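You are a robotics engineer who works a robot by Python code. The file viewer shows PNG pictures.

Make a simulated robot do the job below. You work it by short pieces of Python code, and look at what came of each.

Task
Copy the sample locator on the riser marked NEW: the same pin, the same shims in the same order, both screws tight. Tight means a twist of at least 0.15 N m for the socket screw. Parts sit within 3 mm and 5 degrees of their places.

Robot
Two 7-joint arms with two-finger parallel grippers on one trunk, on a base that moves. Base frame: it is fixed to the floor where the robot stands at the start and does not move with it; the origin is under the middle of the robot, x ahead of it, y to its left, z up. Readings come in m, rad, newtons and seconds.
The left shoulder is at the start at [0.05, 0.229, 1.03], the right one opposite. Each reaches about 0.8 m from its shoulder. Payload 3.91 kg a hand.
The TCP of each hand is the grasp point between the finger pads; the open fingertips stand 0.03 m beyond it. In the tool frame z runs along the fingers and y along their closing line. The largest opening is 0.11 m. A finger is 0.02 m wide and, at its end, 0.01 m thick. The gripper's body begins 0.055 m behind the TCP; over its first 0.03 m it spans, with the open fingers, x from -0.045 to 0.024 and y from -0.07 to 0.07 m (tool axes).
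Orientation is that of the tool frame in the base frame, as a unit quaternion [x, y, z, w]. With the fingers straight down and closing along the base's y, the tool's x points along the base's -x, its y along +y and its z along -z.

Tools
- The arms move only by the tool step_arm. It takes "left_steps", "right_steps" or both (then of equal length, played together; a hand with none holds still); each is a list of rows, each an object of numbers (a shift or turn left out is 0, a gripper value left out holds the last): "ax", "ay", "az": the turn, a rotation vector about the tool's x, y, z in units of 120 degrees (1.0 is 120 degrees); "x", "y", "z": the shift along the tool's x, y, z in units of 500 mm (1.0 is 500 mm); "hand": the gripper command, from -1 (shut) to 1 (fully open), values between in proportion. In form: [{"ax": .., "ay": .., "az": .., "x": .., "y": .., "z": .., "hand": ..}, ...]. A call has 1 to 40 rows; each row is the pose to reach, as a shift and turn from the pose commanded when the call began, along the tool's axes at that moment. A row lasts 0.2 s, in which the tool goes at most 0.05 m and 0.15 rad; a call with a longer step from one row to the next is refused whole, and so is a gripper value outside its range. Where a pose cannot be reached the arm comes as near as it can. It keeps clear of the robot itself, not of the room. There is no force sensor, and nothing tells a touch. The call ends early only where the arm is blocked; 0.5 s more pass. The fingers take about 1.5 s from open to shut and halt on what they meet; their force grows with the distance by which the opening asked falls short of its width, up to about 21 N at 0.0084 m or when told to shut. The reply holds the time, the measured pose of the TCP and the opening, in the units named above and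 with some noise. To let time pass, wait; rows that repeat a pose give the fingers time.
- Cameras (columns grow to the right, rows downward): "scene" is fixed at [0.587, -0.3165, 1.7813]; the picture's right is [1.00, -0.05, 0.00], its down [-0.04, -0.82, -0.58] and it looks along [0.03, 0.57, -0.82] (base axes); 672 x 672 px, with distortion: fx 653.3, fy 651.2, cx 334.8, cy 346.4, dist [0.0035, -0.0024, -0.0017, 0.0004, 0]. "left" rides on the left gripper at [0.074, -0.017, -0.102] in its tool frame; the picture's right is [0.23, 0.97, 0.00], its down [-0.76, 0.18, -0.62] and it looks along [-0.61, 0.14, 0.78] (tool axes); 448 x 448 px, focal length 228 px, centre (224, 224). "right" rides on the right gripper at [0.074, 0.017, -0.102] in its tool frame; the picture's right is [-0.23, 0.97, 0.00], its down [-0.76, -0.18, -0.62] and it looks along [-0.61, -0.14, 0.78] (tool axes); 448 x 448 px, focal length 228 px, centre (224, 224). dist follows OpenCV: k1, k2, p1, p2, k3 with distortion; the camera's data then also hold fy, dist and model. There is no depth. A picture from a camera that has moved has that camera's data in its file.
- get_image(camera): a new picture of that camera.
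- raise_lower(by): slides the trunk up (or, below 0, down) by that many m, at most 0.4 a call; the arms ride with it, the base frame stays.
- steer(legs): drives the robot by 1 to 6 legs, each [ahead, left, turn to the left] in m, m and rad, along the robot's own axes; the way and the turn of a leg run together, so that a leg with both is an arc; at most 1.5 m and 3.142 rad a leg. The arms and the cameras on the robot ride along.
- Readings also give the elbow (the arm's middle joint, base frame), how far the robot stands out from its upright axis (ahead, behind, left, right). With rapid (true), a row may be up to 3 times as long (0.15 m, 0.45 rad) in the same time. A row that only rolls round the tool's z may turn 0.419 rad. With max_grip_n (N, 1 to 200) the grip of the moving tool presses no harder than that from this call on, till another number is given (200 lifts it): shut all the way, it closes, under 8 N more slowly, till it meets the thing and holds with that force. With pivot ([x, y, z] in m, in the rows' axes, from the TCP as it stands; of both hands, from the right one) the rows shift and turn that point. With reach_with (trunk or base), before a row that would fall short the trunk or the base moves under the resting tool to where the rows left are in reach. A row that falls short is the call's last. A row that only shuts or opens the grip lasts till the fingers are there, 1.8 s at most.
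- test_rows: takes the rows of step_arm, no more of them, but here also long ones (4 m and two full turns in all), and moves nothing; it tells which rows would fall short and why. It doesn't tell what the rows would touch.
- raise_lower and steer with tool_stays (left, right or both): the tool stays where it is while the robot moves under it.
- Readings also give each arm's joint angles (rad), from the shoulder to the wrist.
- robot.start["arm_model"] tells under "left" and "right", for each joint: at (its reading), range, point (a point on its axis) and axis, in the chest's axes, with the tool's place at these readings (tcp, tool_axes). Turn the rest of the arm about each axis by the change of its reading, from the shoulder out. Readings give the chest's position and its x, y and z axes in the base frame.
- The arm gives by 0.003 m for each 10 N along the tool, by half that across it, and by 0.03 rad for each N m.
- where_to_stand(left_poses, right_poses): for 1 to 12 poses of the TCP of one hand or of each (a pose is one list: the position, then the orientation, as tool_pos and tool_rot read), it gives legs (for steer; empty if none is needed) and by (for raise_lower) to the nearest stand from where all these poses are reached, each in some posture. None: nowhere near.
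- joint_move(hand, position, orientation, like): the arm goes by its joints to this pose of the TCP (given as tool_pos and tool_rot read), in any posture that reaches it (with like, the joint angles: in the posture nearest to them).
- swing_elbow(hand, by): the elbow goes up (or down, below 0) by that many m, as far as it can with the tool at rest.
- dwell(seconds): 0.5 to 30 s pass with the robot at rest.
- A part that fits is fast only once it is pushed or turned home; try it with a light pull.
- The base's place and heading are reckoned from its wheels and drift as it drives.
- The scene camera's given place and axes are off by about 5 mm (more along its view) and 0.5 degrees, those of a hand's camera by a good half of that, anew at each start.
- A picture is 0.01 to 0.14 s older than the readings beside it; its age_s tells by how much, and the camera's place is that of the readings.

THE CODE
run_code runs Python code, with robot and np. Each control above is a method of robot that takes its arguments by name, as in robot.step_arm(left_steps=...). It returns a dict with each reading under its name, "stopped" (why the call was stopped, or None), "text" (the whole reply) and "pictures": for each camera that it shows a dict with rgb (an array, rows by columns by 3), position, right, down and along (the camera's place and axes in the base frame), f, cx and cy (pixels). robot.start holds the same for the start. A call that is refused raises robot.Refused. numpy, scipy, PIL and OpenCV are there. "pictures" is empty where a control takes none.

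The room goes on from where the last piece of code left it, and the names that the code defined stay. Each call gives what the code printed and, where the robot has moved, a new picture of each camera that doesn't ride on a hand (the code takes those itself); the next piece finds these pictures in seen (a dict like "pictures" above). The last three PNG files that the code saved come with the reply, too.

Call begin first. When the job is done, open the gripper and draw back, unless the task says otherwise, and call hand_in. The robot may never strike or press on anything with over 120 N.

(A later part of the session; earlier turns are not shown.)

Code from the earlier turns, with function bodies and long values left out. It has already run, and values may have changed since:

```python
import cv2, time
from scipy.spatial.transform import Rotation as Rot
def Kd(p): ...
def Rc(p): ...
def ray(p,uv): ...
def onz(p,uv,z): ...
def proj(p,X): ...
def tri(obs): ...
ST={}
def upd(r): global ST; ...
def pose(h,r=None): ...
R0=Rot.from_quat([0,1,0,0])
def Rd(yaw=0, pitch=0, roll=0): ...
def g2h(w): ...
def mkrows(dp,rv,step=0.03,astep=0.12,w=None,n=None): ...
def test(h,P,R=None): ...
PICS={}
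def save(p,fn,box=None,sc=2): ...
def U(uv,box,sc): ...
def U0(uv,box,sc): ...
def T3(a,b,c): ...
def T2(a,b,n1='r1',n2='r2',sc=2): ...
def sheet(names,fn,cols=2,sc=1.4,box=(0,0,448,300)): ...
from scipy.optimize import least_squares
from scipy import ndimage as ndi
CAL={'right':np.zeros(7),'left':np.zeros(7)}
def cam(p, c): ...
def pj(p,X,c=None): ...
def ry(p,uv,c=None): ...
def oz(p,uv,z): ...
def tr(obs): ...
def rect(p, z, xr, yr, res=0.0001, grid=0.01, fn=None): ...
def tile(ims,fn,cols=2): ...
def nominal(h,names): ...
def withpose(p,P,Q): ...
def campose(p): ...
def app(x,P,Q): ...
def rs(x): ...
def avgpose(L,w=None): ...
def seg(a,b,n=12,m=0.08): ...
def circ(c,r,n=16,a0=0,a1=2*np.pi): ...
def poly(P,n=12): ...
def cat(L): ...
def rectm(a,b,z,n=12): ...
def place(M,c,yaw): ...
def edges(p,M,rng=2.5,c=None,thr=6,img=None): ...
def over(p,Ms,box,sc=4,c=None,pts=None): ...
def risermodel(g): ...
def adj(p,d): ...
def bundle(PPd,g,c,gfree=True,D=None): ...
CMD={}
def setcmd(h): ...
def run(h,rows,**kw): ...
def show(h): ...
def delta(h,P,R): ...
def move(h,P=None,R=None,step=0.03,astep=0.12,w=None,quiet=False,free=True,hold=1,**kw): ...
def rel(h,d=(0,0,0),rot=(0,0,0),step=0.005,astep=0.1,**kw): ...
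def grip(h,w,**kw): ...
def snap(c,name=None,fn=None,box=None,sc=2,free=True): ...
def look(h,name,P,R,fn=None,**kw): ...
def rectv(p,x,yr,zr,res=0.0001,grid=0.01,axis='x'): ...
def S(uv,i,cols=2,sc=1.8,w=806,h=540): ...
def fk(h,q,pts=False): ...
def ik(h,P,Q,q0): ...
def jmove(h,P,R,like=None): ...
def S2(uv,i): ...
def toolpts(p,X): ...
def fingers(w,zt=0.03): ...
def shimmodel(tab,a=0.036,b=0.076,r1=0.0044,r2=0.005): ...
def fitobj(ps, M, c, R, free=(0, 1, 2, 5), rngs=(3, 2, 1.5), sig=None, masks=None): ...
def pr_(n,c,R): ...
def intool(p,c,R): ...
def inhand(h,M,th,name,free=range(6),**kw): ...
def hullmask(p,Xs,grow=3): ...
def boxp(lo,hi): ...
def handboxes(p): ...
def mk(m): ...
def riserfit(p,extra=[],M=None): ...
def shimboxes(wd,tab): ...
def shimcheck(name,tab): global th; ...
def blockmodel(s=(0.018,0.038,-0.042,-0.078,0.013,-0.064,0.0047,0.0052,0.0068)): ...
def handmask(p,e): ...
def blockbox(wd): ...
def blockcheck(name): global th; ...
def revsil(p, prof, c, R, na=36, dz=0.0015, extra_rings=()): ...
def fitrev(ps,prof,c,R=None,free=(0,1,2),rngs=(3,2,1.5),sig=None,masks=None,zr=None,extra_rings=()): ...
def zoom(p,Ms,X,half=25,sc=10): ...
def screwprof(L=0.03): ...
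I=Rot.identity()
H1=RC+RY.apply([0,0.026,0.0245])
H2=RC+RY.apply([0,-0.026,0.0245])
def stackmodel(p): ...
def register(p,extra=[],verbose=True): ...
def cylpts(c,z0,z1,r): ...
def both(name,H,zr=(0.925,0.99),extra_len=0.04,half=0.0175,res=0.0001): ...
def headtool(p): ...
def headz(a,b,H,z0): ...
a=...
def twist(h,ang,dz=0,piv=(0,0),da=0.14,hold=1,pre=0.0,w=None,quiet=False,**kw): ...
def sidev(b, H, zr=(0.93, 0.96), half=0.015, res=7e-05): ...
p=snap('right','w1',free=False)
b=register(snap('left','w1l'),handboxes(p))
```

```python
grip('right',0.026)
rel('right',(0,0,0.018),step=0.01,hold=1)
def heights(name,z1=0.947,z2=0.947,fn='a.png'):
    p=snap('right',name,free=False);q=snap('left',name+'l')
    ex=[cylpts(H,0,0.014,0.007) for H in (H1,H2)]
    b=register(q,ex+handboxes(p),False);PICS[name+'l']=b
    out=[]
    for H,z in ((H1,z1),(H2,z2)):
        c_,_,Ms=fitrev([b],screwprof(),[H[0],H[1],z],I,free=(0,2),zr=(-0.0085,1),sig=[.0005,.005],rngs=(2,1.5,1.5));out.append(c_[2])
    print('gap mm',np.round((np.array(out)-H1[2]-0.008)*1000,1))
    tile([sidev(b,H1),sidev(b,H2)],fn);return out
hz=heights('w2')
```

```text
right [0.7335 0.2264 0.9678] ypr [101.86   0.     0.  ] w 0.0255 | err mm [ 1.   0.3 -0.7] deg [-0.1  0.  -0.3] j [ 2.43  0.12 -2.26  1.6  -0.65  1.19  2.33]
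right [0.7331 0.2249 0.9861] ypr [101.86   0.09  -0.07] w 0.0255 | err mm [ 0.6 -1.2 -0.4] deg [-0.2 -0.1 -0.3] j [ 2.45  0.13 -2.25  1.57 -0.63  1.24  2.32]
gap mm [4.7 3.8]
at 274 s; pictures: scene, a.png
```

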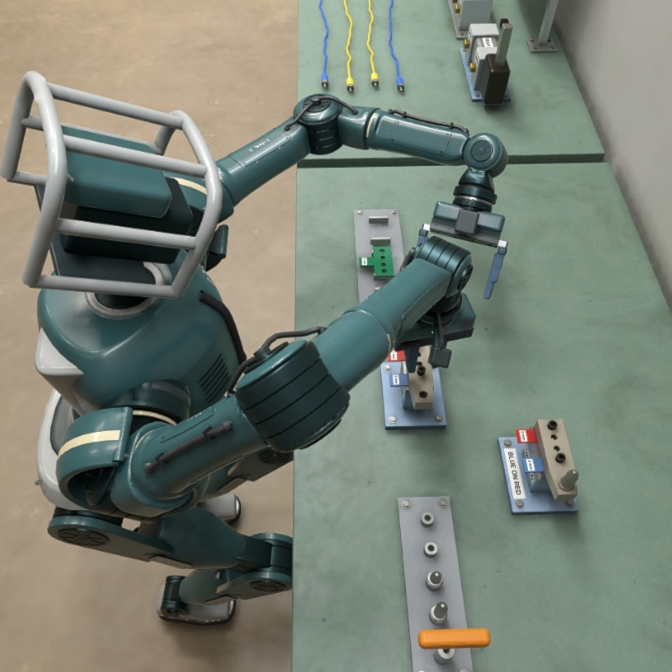

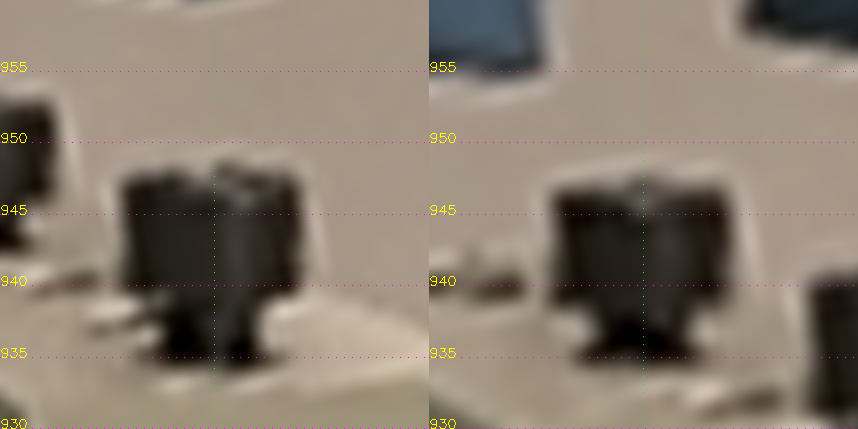

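```python
def yawof(h): return (CMD[h][1]*R0.inv()).as_euler('ZYX',degrees=True)[0]
def backroll(h,yaw):
    a=np.radians((yaw-yawof(h))%360)
    if a>np.radians(345): a-=2*np.pi
    twist(h,-a,da=0.4,quiet=True)
def stroke(H,zh,ang=5.2,yaw=35,force=200,eng=0.0065,verbose=False):
    backroll('right',yaw)
    P=CMD['right'][0];move('right',[P[0],P[1],zh+0.03-eng],Rd(yaw,0),step=0.008,hold=2,free=False,quiet=True)
    for k in range(2):
        p=snap('right',free=False);a=register(p,[cylpts(h_,0,0.014,0.007) for h_ in (H1,H2)],False)
        P,Q=campose(a);t=Q.inv().apply(np.array([H[0],H[1],zh])-P)
        c_,_,_=fitrev([a],screwprof(),[H[0],H[1],zh],I,free=(0,1),zr=(-0.0085,1),masks=handmask,sig=[.001,.001]);t2=intool(a,c_,I)[0]
        if verbose: print('axis in tool',np.round(t*1000,1),np.round(t2*1000,1))
        if np.hypot(*t[:2])<0.0005 or k==1: break
        d=Q.apply([t[0],t[1],0])*0.8;d[2]=0;rel('right',d,hold=2,quiet=True)
    assert np.hypot(*t[:2])<0.0015
    run('right',[{'hand':-1}],max_grip_n=force);w=ST['right_grip_width']
    assert 0.0105<w<0.0135,w
    twist('right',ang,dz=0.00125*ang/2/np.pi,pre=0.0002,piv=(t[0]*0.7,0))
    w2=ST['right_grip_width']
    run('right',[{'hand':g2h(0.026)}])
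    rel('right',(0,0,0.018),step=0.01,hold=1,quiet=True)
stroke(H2,hz[1],verbose=True)
hz=heights('w3',hz[0],hz[1]-0.001)
```

```text
axis in tool [ 0.1 -1.2 24.5] [-0.1 -1.5 24.5]
axis in tool [-0.5 -0.3 24.5] [-0.8 -0.5 24.5]
right [0.7328 0.2262 0.969 ] ypr [96.57  0.07  0.25] w 0.0118 | err mm [-0.5  1.1  0.2] deg [-0.1  0.2 -0.5] j [ 2.4   0.14 -2.22  1.59 -0.69  1.22  2.45]
gap mm [4.7 2.8]
at 289 s; pictures: scene, a.png
```

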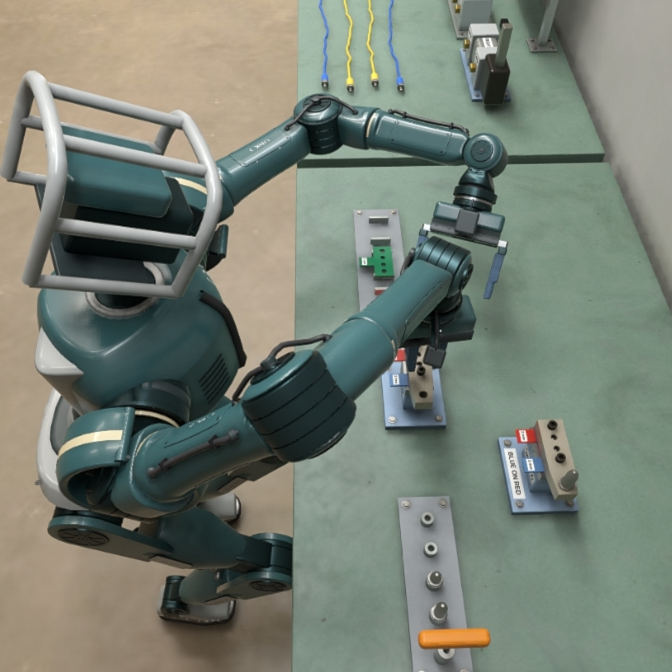

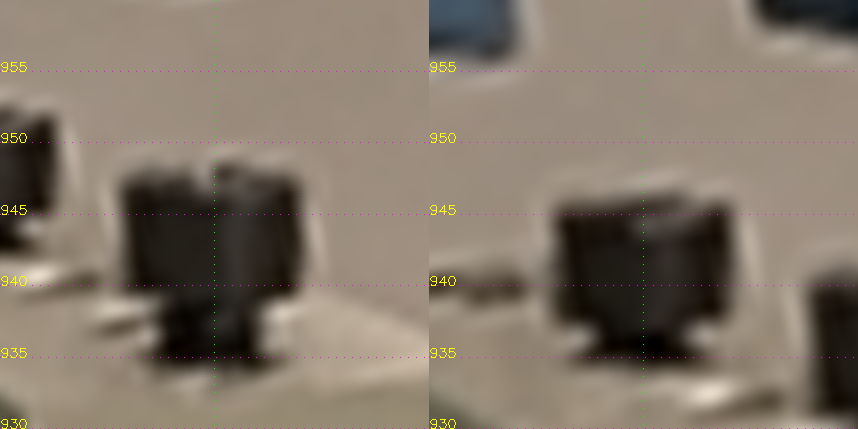

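```python
for i in range(2):
    stroke(H2,hz[1],verbose=True)
    hz=heights('w4',hz[0],hz[1]-0.001)
rel('right',(0,0.052,0.004),step=0.015,hold=1)
stroke(H1,hz[0],verbose=True)
hz=heights('w5',hz[0]-0.001,hz[1])
```

```text
axis in tool [ 0.2  1.4 24. ] [-0.1  1.1 24. ]
axis in tool [ 0.  -0.1 23.7] [-0.2 -0.3 23.7]
right [0.734  0.2265 0.9671] ypr [96.73  0.    0.  ] w 0.0119 | err mm [ 1.4  0.6 -0.7] deg [ 0.  -0.  -0.3] j [ 2.36  0.17 -2.17  1.6  -0.75  1.25  2.49]
gap mm [4.7 1.6]
axis in tool [-0.5 -1.3 24.9] [-0.9 -1.5 24.9]
axis in tool [ 0.3 -0.6 24.9] [-0.  -0.9 24.9]
right [0.7321 0.2275 0.9664] ypr [96.57 -0.25  0.07] w 0.0116 | err mm [-1.1  2.1 -0.1] deg [ 0.2  0.1 -0.5] j [ 2.31  0.2  -2.11  1.6  -0.82  1.28  2.54]
gap mm [4.7 0.7]
right [0.7338 0.2795 0.987 ] ypr [96.81  0.15  0.17] w 0.026 | err mm [ 0.6  2.1 -1.5] deg [-0.2  0.2 -0.3] j [ 2.3   0.05 -2.05  1.42 -0.77  1.36  2.55]
axis in tool [-0.4  0.1 24.8] [-0.7 -0.1 24.8]
right [0.733  0.2784 0.9699] ypr [96.73 -0.16 -0.01] w 0.012 | err mm [-0.5  1.1  0.2] deg [ 0.2  0.  -0.3] j [ 2.23  0.08 -2.    1.46 -0.86  1.35  2.61]
gap mm [3.7 0.6]
at 335 s; pictures: scene, a.png
```

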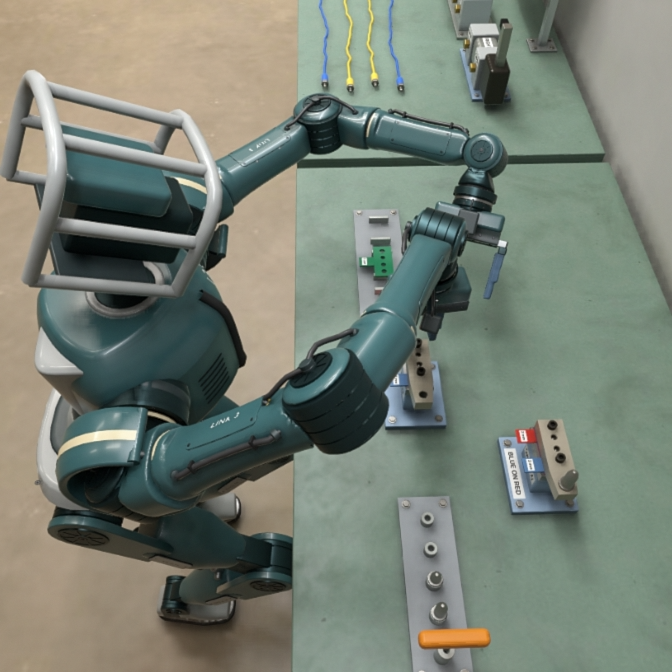

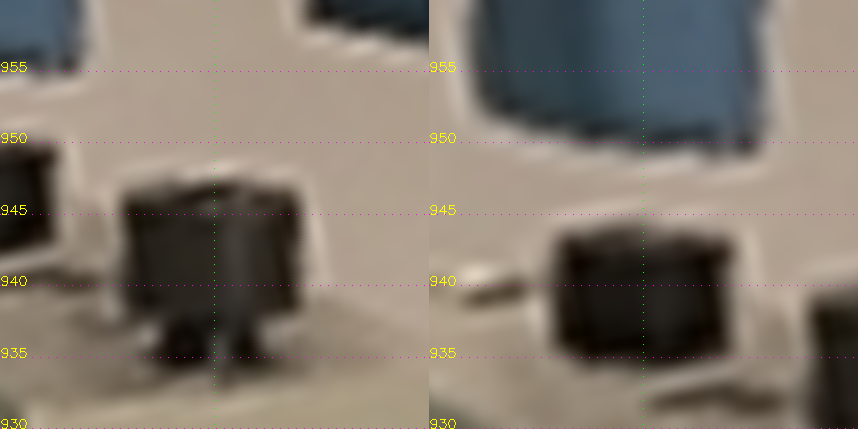

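```python
for i in range(3):
    stroke(H1,hz[0],verbose=True)
    hz=heights('w6',hz[0]-0.001,hz[1])
```

```text
axis in tool [ 0.1  0.3 24.9] [-0.1  0.1 24.9]
right [0.7334 0.2777 0.9684] ypr [96.65 -0.02  0.32] w 0.0125 | err mm [-0.   0.4 -0.3] deg [-0.   0.3 -0.4] j [ 2.19  0.1  -1.95  1.46 -0.9   1.39  2.63]
gap mm [2.8 0.6]
axis in tool [ 0.9  0.4 24.1] [ 0.7  0.  24.1]
axis in tool [ 0.1 -0.3 24.2] [-0.2 -0.4 24.2]
right [0.7321 0.2785 0.9687] ypr [96.81 -0.02  0.32] w 0.012 | err mm [-0.5  1.3  1. ] deg [-0.   0.3 -0.3] j [ 2.25  0.07 -2.03  1.46 -0.82  1.33  2.59]
gap mm [1.7 0.6]
axis in tool [-1.4  0.4 24.5] [-1.6  0.1 24.5]
axis in tool [-0.8 -0.3 24.4] [-1.  -0.6 24.4]
right [0.7329 0.2779 0.9669] ypr [96.81  0.39  0.27] w 0.0117 | err mm [-0.9  0.   0.2] deg [-0.4  0.2 -0.3] j [ 2.21  0.08 -1.98  1.46 -0.88  1.38  2.62]
gap mm [0.7 0.6]
at 380 s; pictures: scene, a.png
```

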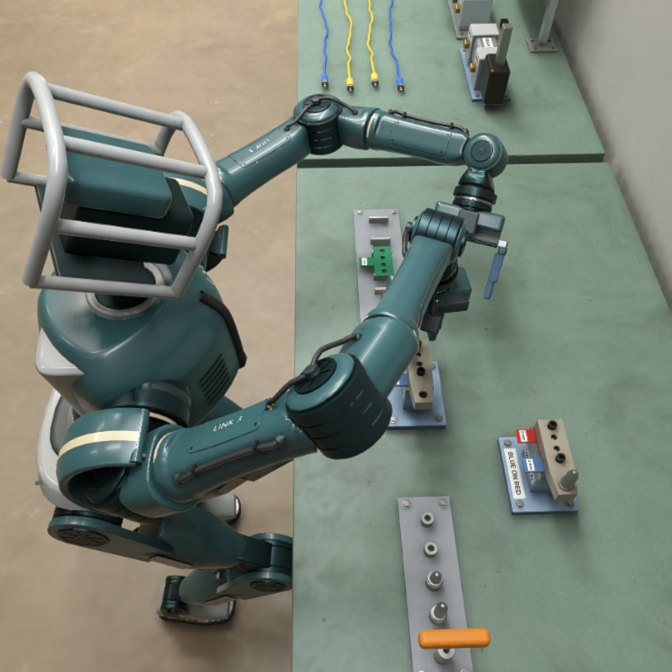

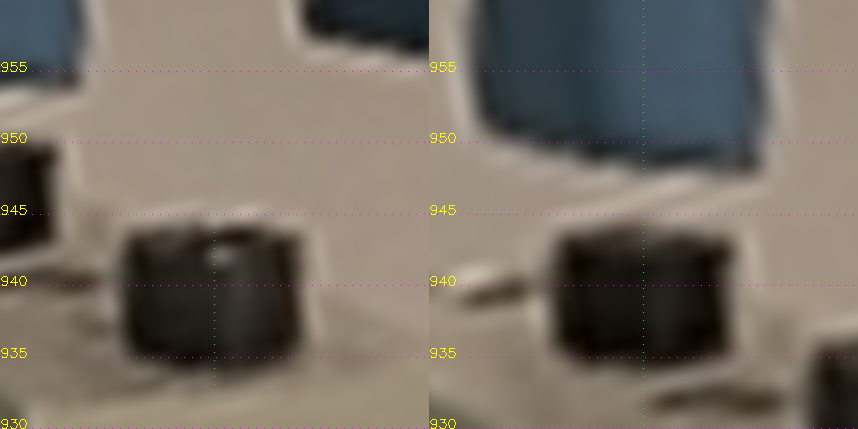

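```python
stroke(H1,hz[0],force=9,verbose=True)
hz=heights('w7',hz[0]-0.0007,hz[1])
rel('right',(0,-0.052,0.0),step=0.015,hold=1)
stroke(H2,hz[1],force=9,verbose=True)
hz=heights('w8',hz[0],hz[1]-0.0007)
```

```text
axis in tool [ 1.3  0.  24.5] [ 1.  -0.1 24.5]
axis in tool [ 0.7  1.1 24.4] [ 0.5  0.8 24.4]
right [0.7331 0.2784 0.9661] ypr [96.73  0.15  0.17] w 0.0128 | err mm [0.6 0.9 0.4] deg [-0.2  0.2 -0.3] j [ 2.17  0.1  -1.93  1.47 -0.94  1.4   2.65]
gap mm [-0.   0.6]
right [0.7356 0.2247 0.9849] ypr [96.73  0.08  0.09] w 0.0259 | err mm [ 3.1 -0.8  1.2] deg [-0.1  0.1 -0.3] j [ 2.21  0.26 -1.93  1.57 -0.95  1.43  2.6 ]
axis in tool [-0.9 -0.3 25.1] [-1.2 -0.6 25.1]
axis in tool [ 0.4 -0.5 25.1] [ 0.2 -0.8 25.1]
right [0.7328 0.2263 0.9645] ypr [96.97  0.07  0.25] w 0.0123 | err mm [-0.2  0.4 -1. ] deg [-0.1  0.2 -0.1] j [ 2.25  0.23 -2.03  1.59 -0.89  1.34  2.58]
gap mm [-0.1 -0.1]
at 413 s; pictures: scene, a.png
```

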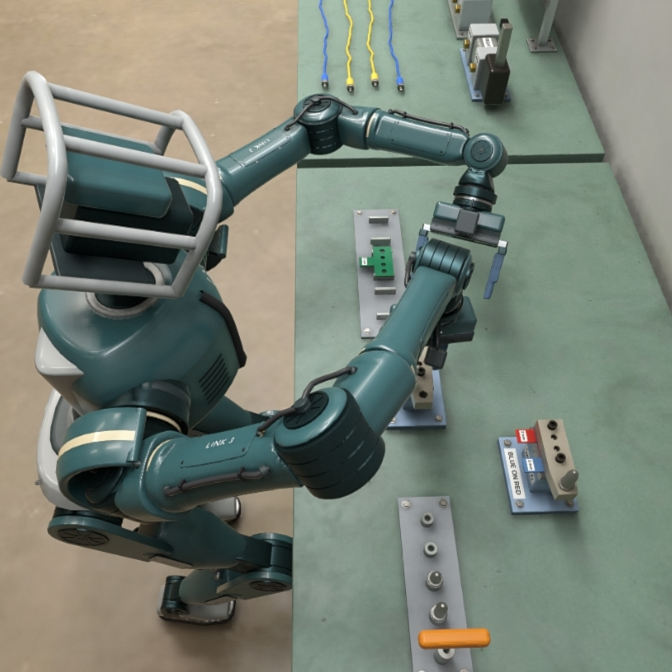

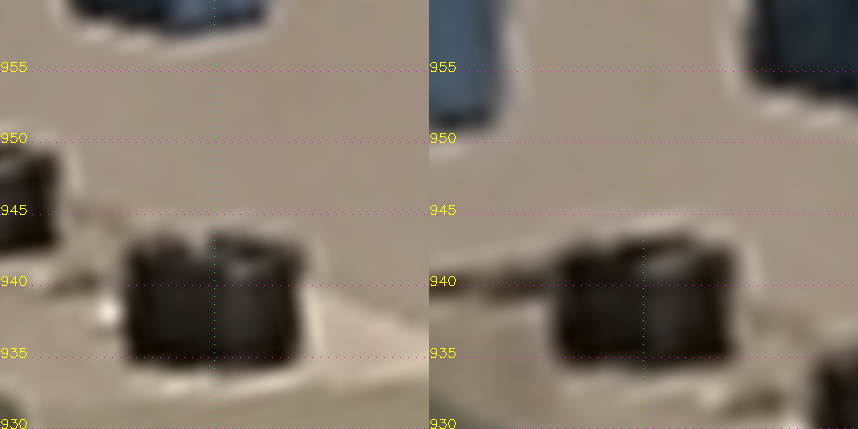

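```python
backroll('right',0)
move('right',[0.79,0.22,1.0],Rd(0,0),w=0.03)
ZH=H1[2]+0.0079
def avgsnap(h,name,n=4,**kw):
    ps=[snap(h,**kw) for i in range(n)];p=ps[-1];p['rgb']=np.mean([q['rgb'] for q in ps],0).round().astype(np.uint8);PICS[name]=p;return p
def socket(p,H,z=None):
    z=z or ZH
    c_,_,_=fitrev([p],screwprof(),[H[0],H[1],z],I,free=(0,1),zr=(-0.0085,1),masks=handmask,sig=[.002,.002])
    im=rect(p,z,(c_[0]-.008,c_[0]+.008),(c_[1]-.008,c_[1]+.008),0.00004,grid=0)
    g=im.astype(float).mean(2);g=np.clip(g/np.percentile(g[70:330,70:330],92)*190,0,255).astype(np.uint8)
    sc=[];angs=np.arange(0,60,1.)
    gl=ndi.gaussian_filter(g.astype(float),3);gy,gx=np.gradient(gl)
    best=(0,)
    for af in (0.0030,0.0031,0.0032,0.0033,0.0034):
      for dx in range(-9,10,3):
       for dy in range(-9,10,3):
        A=np.radians(angs[:,None,None]+np.arange(6)[None,:,None]*60);s=np.linspace(-.42,.42,9)[None,None,:]*af
        X=af*np.cos(A)-s*np.sin(A);Y=af*np.sin(A)+s*np.cos(A)
        rr=(199.5+dx-X/0.00004);cc=(199.5+dy-Y/0.00004)
        d=-(ndi.map_coordinates(gy,[rr,cc],order=1)*np.cos(A)+ndi.map_coordinates(gx,[rr,cc],order=1)*np.sin(A))
        S_=np.sqrt(np.abs(d.mean(2))).sum(1);k=S_.argmax()
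        if S_[k]>best[0]: best=(S_[k],angs[k],af,dx,dy)
    _,an,af,dx,dy=best;out=np.dstack([g]*3)
    for k in range(6):
        a=np.radians(an+30+60*k);r=af/np.cos(np.pi/6);cv2.circle(out,(int(200+dy-r*np.sin(a)/4e-5),int(200+dx-r*np.cos(a)/4e-5)),2,(255,0,0),-1)
    print('socket flat normal at',an,'deg; apothem',af,'centre',c_);return an,out
def socks(tag):
    ims=[];res=[]
    for k,H in ((2,H2),(1,H1)):
        move('right',[0.795,H[1]-0.012,0.925],Rd(0,0),step=0.015,hold=3,quiet=True)
        p=avgsnap('right',tag+str(k));an,im=socket(p,H);ims+=[im,zoom(p,[],H+[0,0,.008],40,5)];res.append(an)
    tile(ims,'a.png');return res[::-1]
move('right',[0.795,H2[1]-0.012,0.97],Rd(0,0))
SA=socks('x')
```

```text
right [0.7902 0.2205 0.9991] ypr [-0.23  0.    0.11] w 0.0301 | err mm [ 0.2  0.5 -0.9] deg [ 0.1  0.  -0.2] j [ 1.85  0.23 -1.46  1.3  -1.35  1.81 -2.02]
right [0.7953 0.2144 0.9701] ypr [-0.23 -0.11  0.11] w 0.0301 | err mm [0.3 0.8 0.1] deg [ 0.1 -0.1 -0.2] j [ 1.8   0.26 -1.48  1.34 -1.39  1.76 -2.03]
socket flat normal at 56.0 deg; apothem 0.0033 centre [0.7327 0.2257 0.9426]
socket flat normal at 30.0 deg; apothem 0.0033 centre [0.7335 0.2772 0.9426]
at 420 s; pictures: scene, a.png
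```

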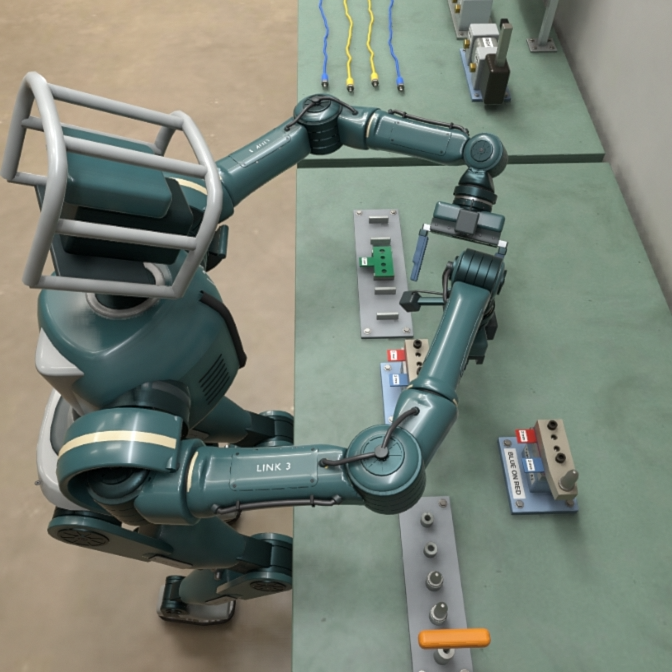

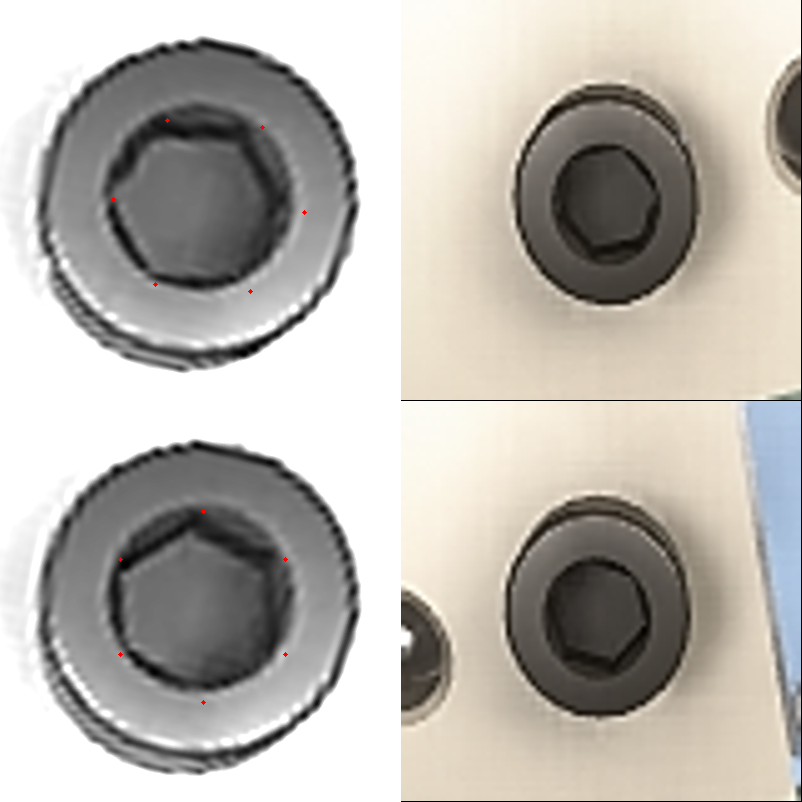

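```python
move('right',[0.795,0.25,1.03],Rd(0,0),step=0.02)
move('right',[0.72,-0.10,1.05],Rd(0,0),w=0.06)
look('right','y1',[0.733,-0.155,1.02],Rd(0,0))
look('right','y2',[0.733,-0.13,1.02],Rd(-90,0))
look('right','y3',[0.733,-0.06,0.99],Rd(-90,35))
sheet(['y1','y2','y3'],'a.png',2,1.9)
tile([rectv(PICS['y3'],-0.1552,(0.67,0.795),(0.85,0.98),0.00014,axis='y')],'b.png',1)
```

```text
right [0.7951 0.2507 1.0301] ypr [ 0.23 -0.11 -0.23] w 0.0301 | err mm [0.1 0.7 0.1] deg [-0.2 -0.1  0.2] j [ 1.94  0.11 -1.51  1.13 -1.28  1.82 -2.08]
right [ 0.7211 -0.1002  1.0519] ypr [ 0.23  0.23 -0.11] w 0.0602 | err mm [ 1.1 -0.2  1.9] deg [-0.1  0.2  0.2] j [ 2.18  1.08 -1.69  1.64 -1.24  1.97 -2.52]
right [ 0.7317 -0.1543  1.0212] ypr [ 0.23  0.34 -0.23] w 0.0602 | err mm [-1.3  0.7  1.2] deg [-0.2  0.3  0.2] j [ 2.15  1.16 -1.75  1.58 -1.33  1.93 -2.7 ]
right [ 0.7338 -0.1288  1.021 ] ypr [-90.24  -0.    -0.16] w 0.0602 | err mm [0.8 1.2 1. ] deg [ 0.   0.2 -0.2] j [ 2.19  1.12 -1.81  1.62 -1.28  1.88 -1.06]
right [ 0.7327 -0.0604  0.9891] ypr [-90.34 -35.05   0.28] w 0.0602 | err mm [-0.3 -0.4 -0.9] deg [-0.1 -0.2 -0.2] j [ 2.27  0.75 -2.1   1.84 -1.48  1.93 -0.69]
at 432 s; pictures: scene, a.png, b.png
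```

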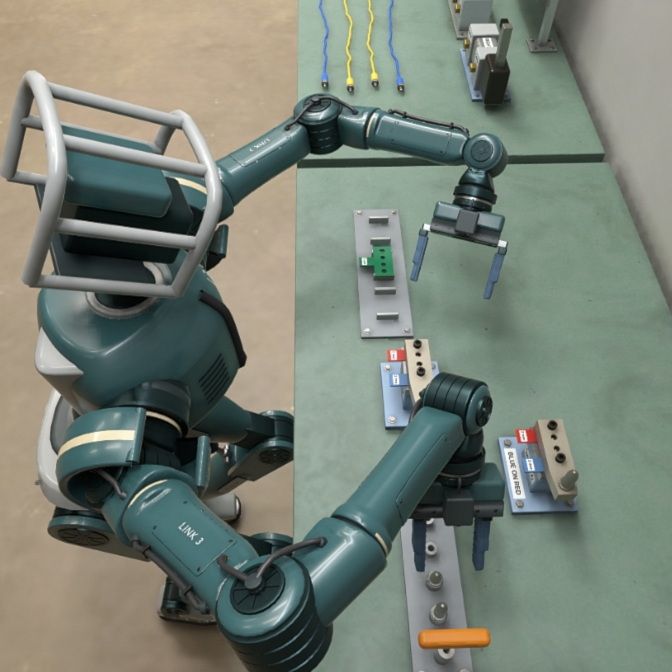

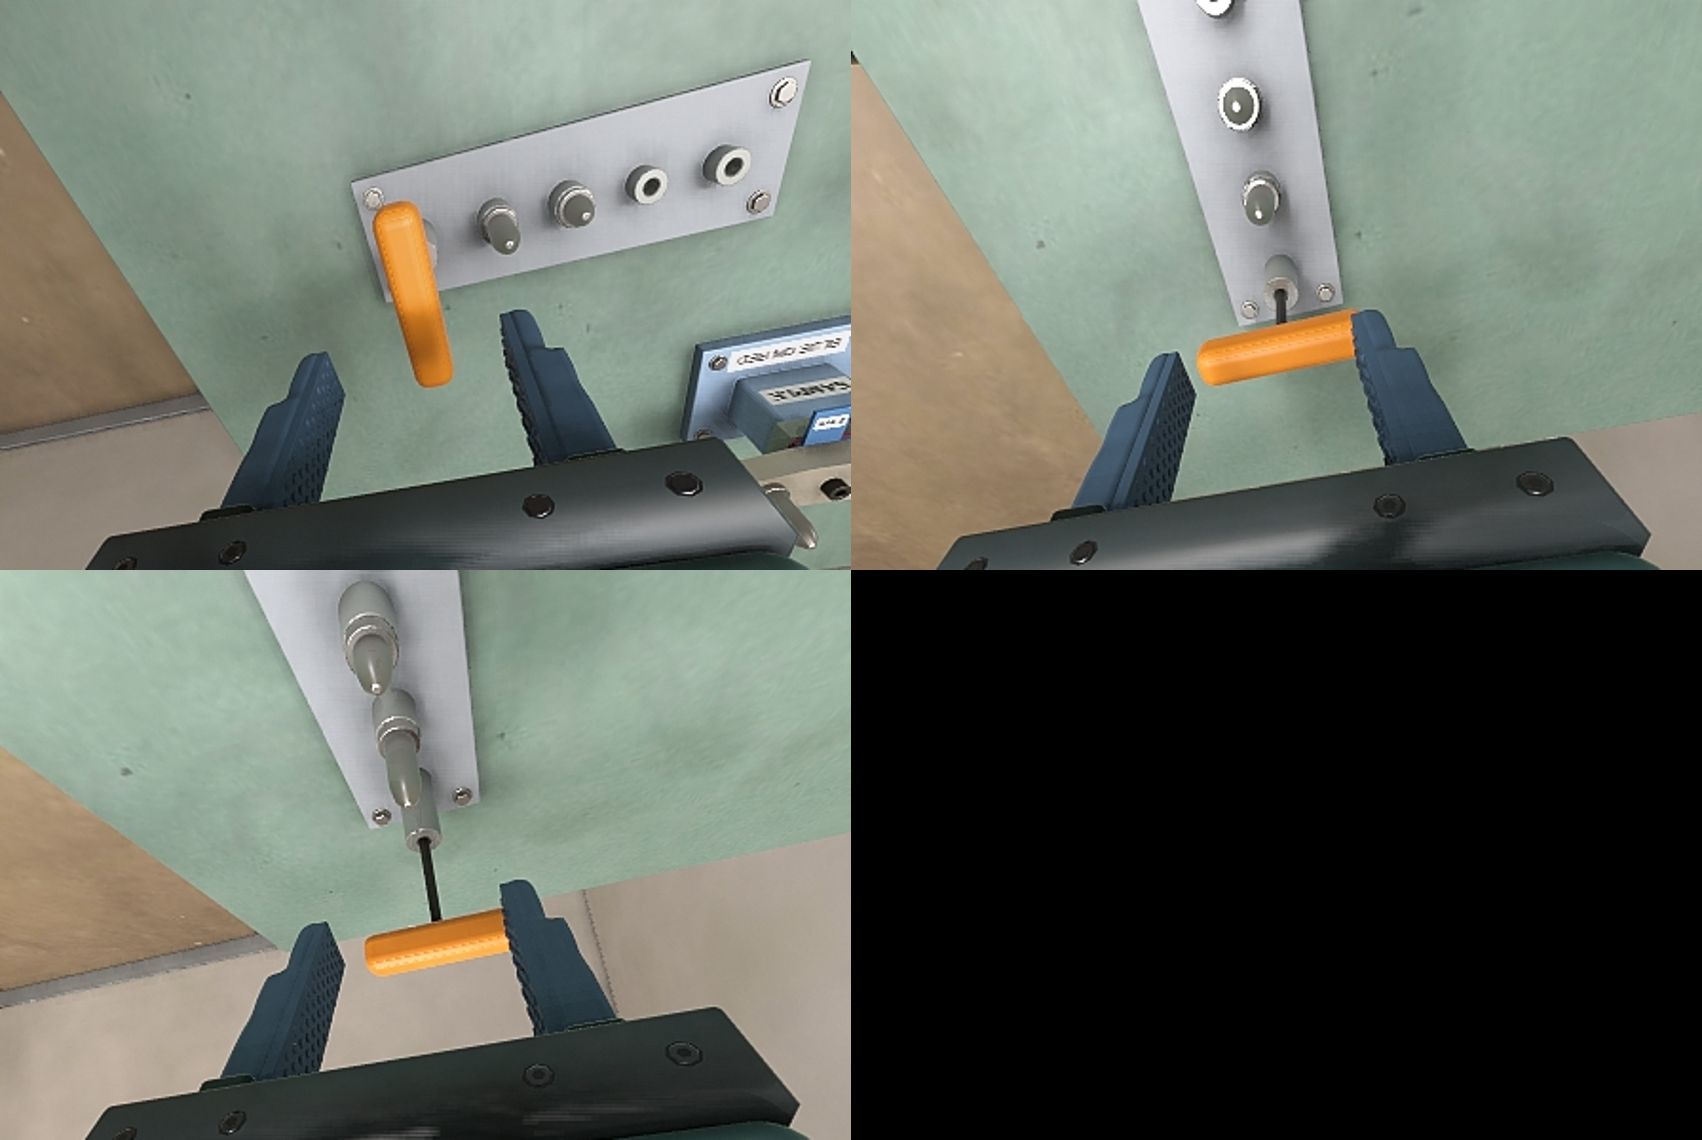

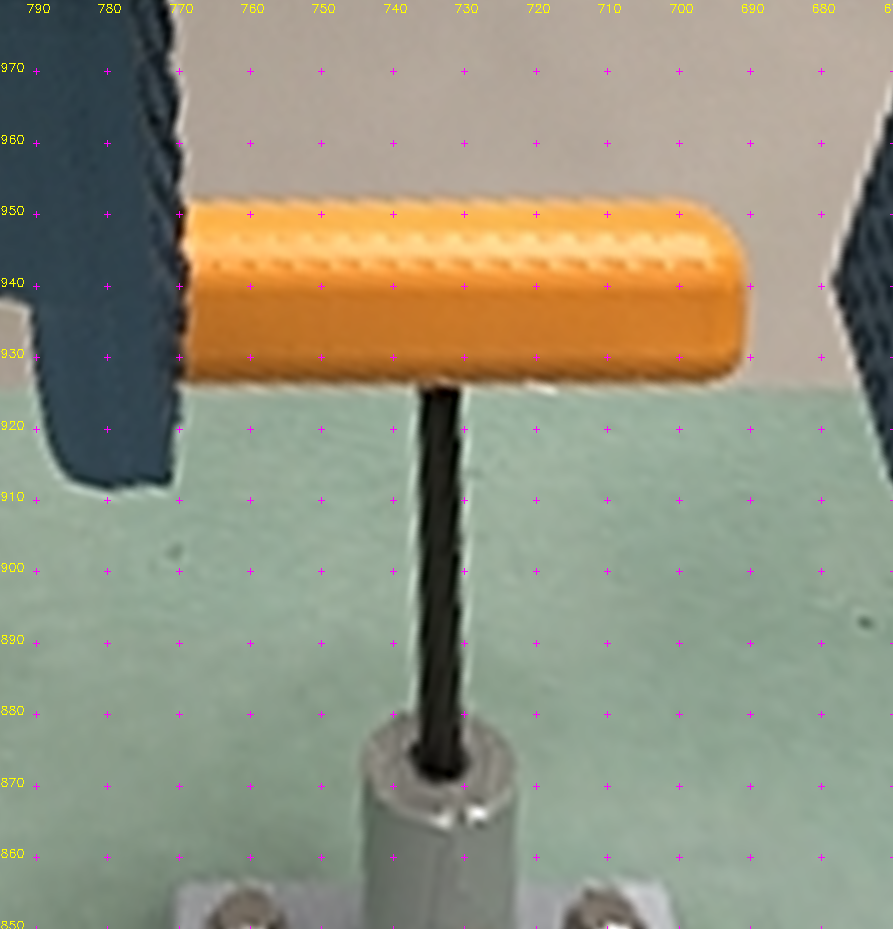

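```python
def rbox(h=(0.042,0.009,0.011),r=0.006):
    u=np.linspace(0,2*np.pi,40,endpoint=False);v=np.linspace(-np.pi/2,np.pi/2,21)
    D=np.array([[np.cos(b)*np.cos(a),np.cos(b)*np.sin(a),np.sin(b)] for a in u for b in v])
    return np.concatenate([D*r+np.array([sx*(h[0]-r),sy*(h[1]-r),sz*(h[2]-r)]) for sx in(1,-1) for sy in (1,-1) for sz in (1,-1)])
def orange_pts(p):
    f=p['rgb'].astype(np.float32);s=ndi.gaussian_filter(f[...,0]-f[...,2],0.5);m=(s>85)
    lab,n=ndi.label(m);k=1+np.argmax(ndi.sum(m,lab,range(1,n+1)));m=ndi.binary_fill_holes(lab==k)
    cs=cv2.findContours(m.astype(np.uint8),cv2.RETR_EXTERNAL,cv2.CHAIN_APPROX_NONE)[0][0][:,0]+0.5
    gy,gx=np.gradient(ndi.gaussian_filter(m.astype(float),1.5));i=cs.astype(int);nn=-np.stack([gx[i[:,1],i[:,0]],gy[i[:,1],i[:,0]]],1);nn/=np.linalg.norm(nn,axis=1)[:,None]+1e-9
    t=np.arange(-2.5,3,0.25);G=(cs[:,None]+nn[:,None]*t[None,:,None]-0.5).astype(np.float32);pr=cv2.remap(s,G[...,0],G[...,1],cv2.INTER_CUBIC)
    j=np.argmax(pr[:,:-4]-pr[:,4:],1);e=cs+nn*t[j+2][:,None]
    return e[handmask(p,e)>0]
def fitkey(ps,c,R,dims=(0.042,0.009,0.011,0.006),free=(0,1,2,5),fd=False):
    E=[orange_pts(p) for p in ps];free=list(free);nf=len(free)
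    def pl(x):
        d=np.zeros(6);d[free]=x[:nf];return np.array(c)+d[:3],Rot.from_rotvec(d[3:])*R,(x[nf:] if fd else np.array(dims))
    from scipy.spatial import ConvexHull
    def f(x):
        cc,RR,dm=pl(x);X=RR.apply(rbox(dm[:3],dm[3]))+cc;o=[]
        for p,e in zip(ps,E):
            eq=ConvexHull(pj(p,X)).equations;o.append((e@eq[:,:2].T+eq[:,2]).max(1))
        return np.concatenate(o)
    s=least_squares(f,np.r_[np.zeros(nf),dims if fd else []],x_scale=1e-3,diff_step=None,loss='soft_l1',f_scale=0.5);print('rms',np.std(s.fun).round(2));return pl(s.x)
move('right',[0.733,-0.10,1.03],Rd(-90,0))
move('right',[0.733,-0.155,1.02],Rd(0,0))
look('right','y4',[0.733,-0.155,0.99],Rd(0,0),w=0.04,step=0.01)
ps=[PICS[n] for n in('y1','y2','y3','y4','r4','r5')]
cy,Ry,KD=fitkey(ps,(0.733,-0.155,0.939),I,fd=True);pr_('key',cy,Ry);print(KD)
for p in ps: pr_('',*fitkey([p],cy,Ry,KD,free=(0,1,5))[:2])
save(PICS['y4'],'a.png',(140,60,340,260),4)
```

```text
right [ 0.7341 -0.1012  1.0277] ypr [-90.     0.16   0.16] w 0.0602 | err mm [ 1.1 -1.2 -2.3] deg [ 0.2 -0.2 -0. ] j [ 2.32  1.05 -1.95  1.64 -1.2   1.82 -1.  ]
right [ 0.7321 -0.1555  1.0201] ypr [ 0.34 -0.    0.23] w 0.0602 | err mm [-0.9 -0.5  0.1] deg [0.2 0.  0.3] j [ 2.22  1.16 -1.84  1.58 -1.31  1.89 -2.71]
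right [ 0.7317 -0.1552  0.9909] ypr [-0.34 -0.   -0.23] w 0.0403 | err mm [-1.3 -0.2  0.9] deg [-0.2  0.  -0.3] j [ 2.17  1.19 -1.86  1.63 -1.34  1.83 -2.69]
rms 0.32
key [ 0.733  -0.1554  0.9391] rot deg [ 0.    0.   -0.01]
[0.0417 0.0095 0.0108 0.0067]
rms 0.21
 [ 0.7336 -0.1555  0.9391] rot deg [ 0.   0.  -0.1]
rms 0.16
 [ 0.7328 -0.1551  0.9391] rot deg [0.   0.   0.01]
rms 0.15
 [ 0.7332 -0.1559  0.9391] rot deg [0.   0.   0.58]
rms 0.19
 [ 0.7328 -0.1556  0.9391] rot deg [ 0.    0.   -0.04]
rms 0.22
 [ 0.7329 -0.1553  0.9391] rot deg [ 0.    0.   -0.04]
rms 0.19
 [ 0.7331 -0.1555  0.9391] rot deg [0.   0.   0.12]
at 438 s; pictures: scene, a.png
```

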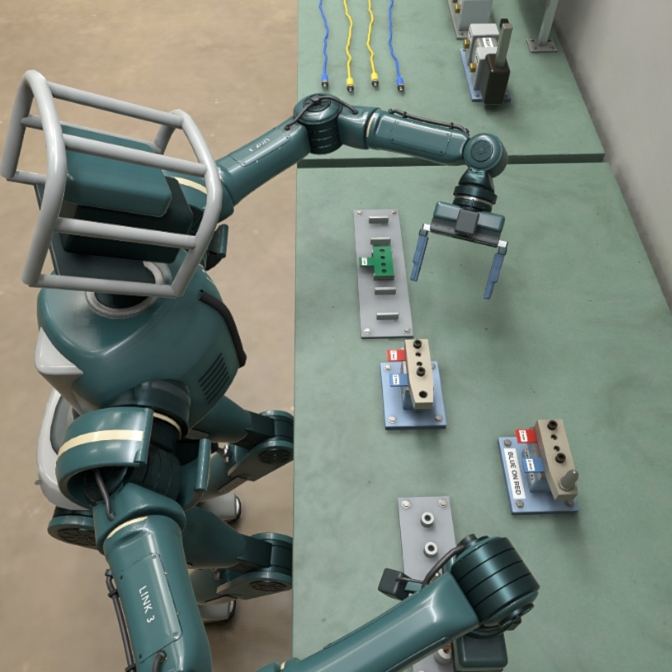

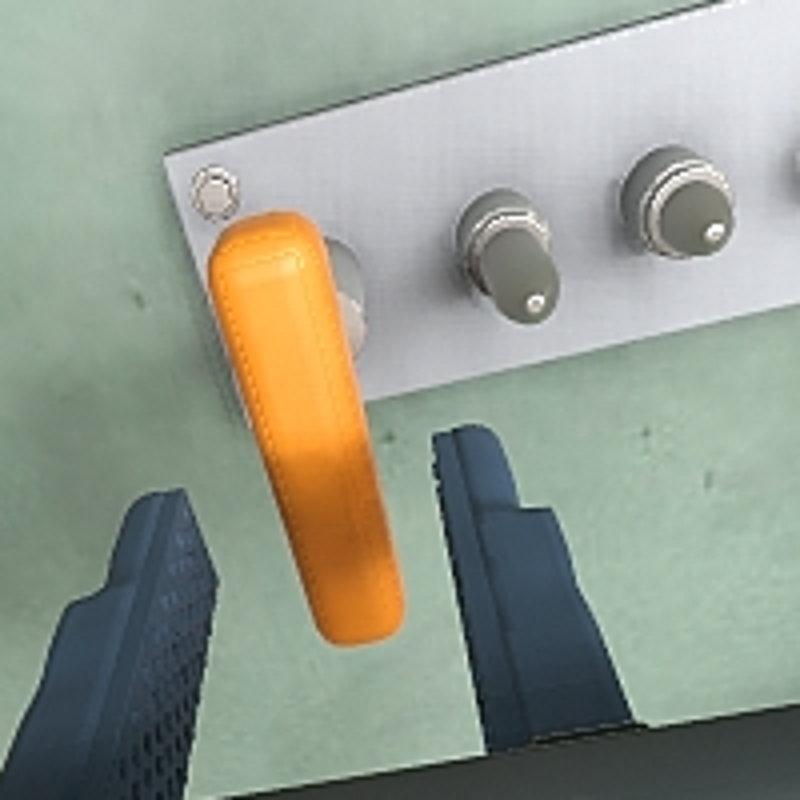

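```python
move('right',[0.7328,-0.1555,0.927],Rd(0,0),step=0.01,w=0.034,hold=3,free=False)
p=snap('right','y5');c_,R_,_=fitkey([p],cy,Ry,KD,free=(0,1,5));kt=intool(p,c_,R_);pr_('tool',*kt)
save(p,'a.png',(120,40,360,280),4)
```

```text
right [ 0.7338 -0.154   0.9276] ypr [ 0.23  0.12 -0.34] w 0.0333 | err mm [1.  1.5 0.6] deg [-0.3  0.1  0.2] j [ 2.09  1.24 -1.93  1.71 -1.4   1.68 -2.69]
rms 4.94
tool [ 0.0003 -0.0007 -0.0117] rot deg [-179.77    0.08 -179.49]
at 441 s; pictures: scene, a.png
```

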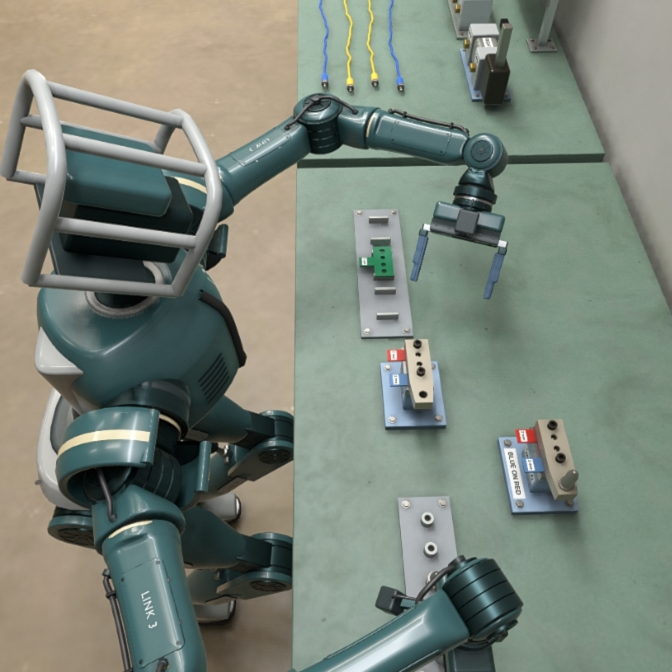

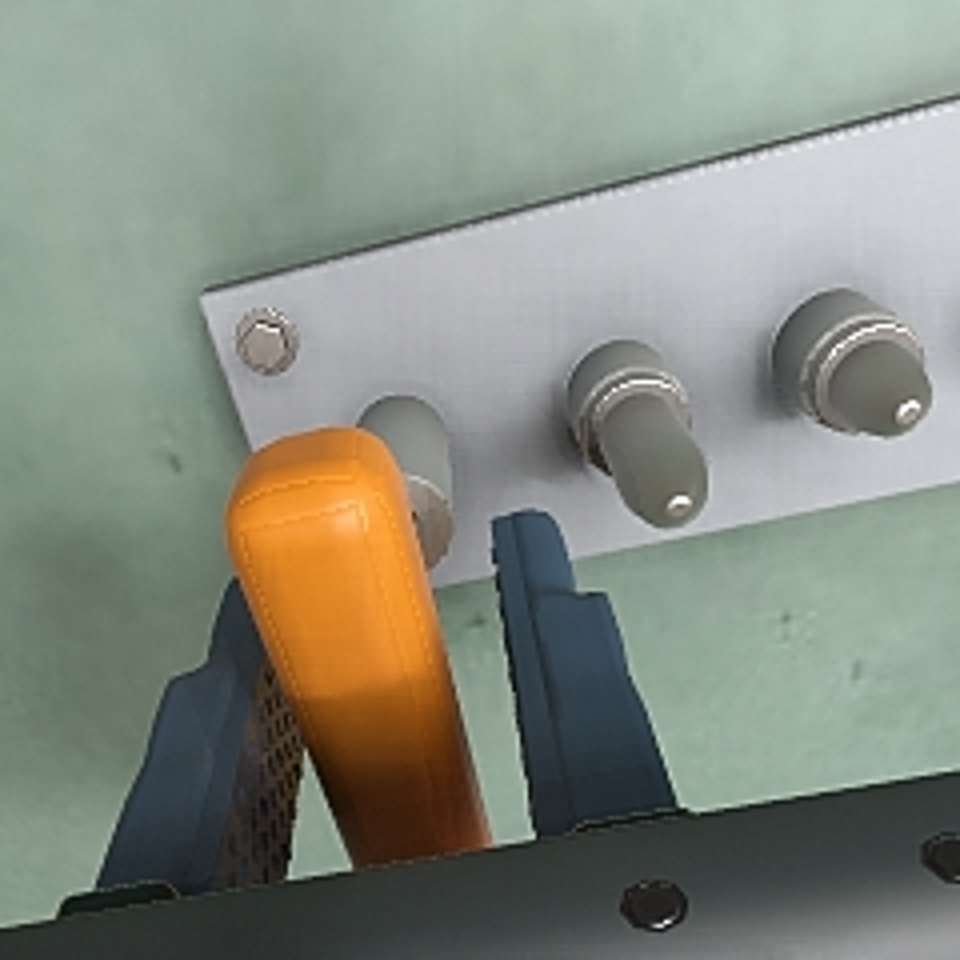

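```python
rel('right',(0,-0.0004,0),hold=1)
grip('right',0,max_grip_n=200)
KEYHOME=(CMD['right'][0].copy(),CMD['right'][1]);p0=snap('right','y6')
rel('right',(0,0,0.056),step=0.005,hold=2)
p1=snap('right','y7')
rel('right',(0,0,0.03),step=0.01,hold=2)
p2=snap('right','y8')
tile([over(p,[toolpts(p,np.array([[0,0,z] for z in np.arange(0.06,0.111,0.01)]))],(165,110,265,230),5.5) for p in (p0,p1,p2)],'a.png',3)
```

```text
right [ 0.7329 -0.155   0.9265] ypr [ 0.23  0.12 -0.34] w 0.0333 | err mm [ 0.1  0.9 -0.5] deg [-0.3  0.1  0.2] j [ 2.09  1.24 -1.93  1.71 -1.4   1.68 -2.69]
right [ 0.7329 -0.1551  0.9265] ypr [ 0.23  0.12 -0.34] w 0.0192 | err mm [ 0.1  0.8 -0.5] deg [-0.3  0.1  0.2] j [ 2.09  1.24 -1.93  1.71 -1.4   1.68 -2.69]
right [ 0.7336 -0.1563  0.984 ] ypr [ 0.23  0.12 -0.23] w 0.0192 | err mm [ 0.8 -0.4  1. ] deg [-0.2  0.1  0.2] j [ 2.15  1.2  -1.86  1.64 -1.35  1.82 -2.7 ]
right [ 0.732  -0.1546  1.0143] ypr [ 0.23  0.12 -0.23] w 0.0192 | err mm [-0.8  1.3  1.3] deg [-0.2  0.1  0.2] j [ 2.23  1.16 -1.87  1.58 -1.31  1.88 -2.71]
at 446 s; pictures: scene, a.png
```

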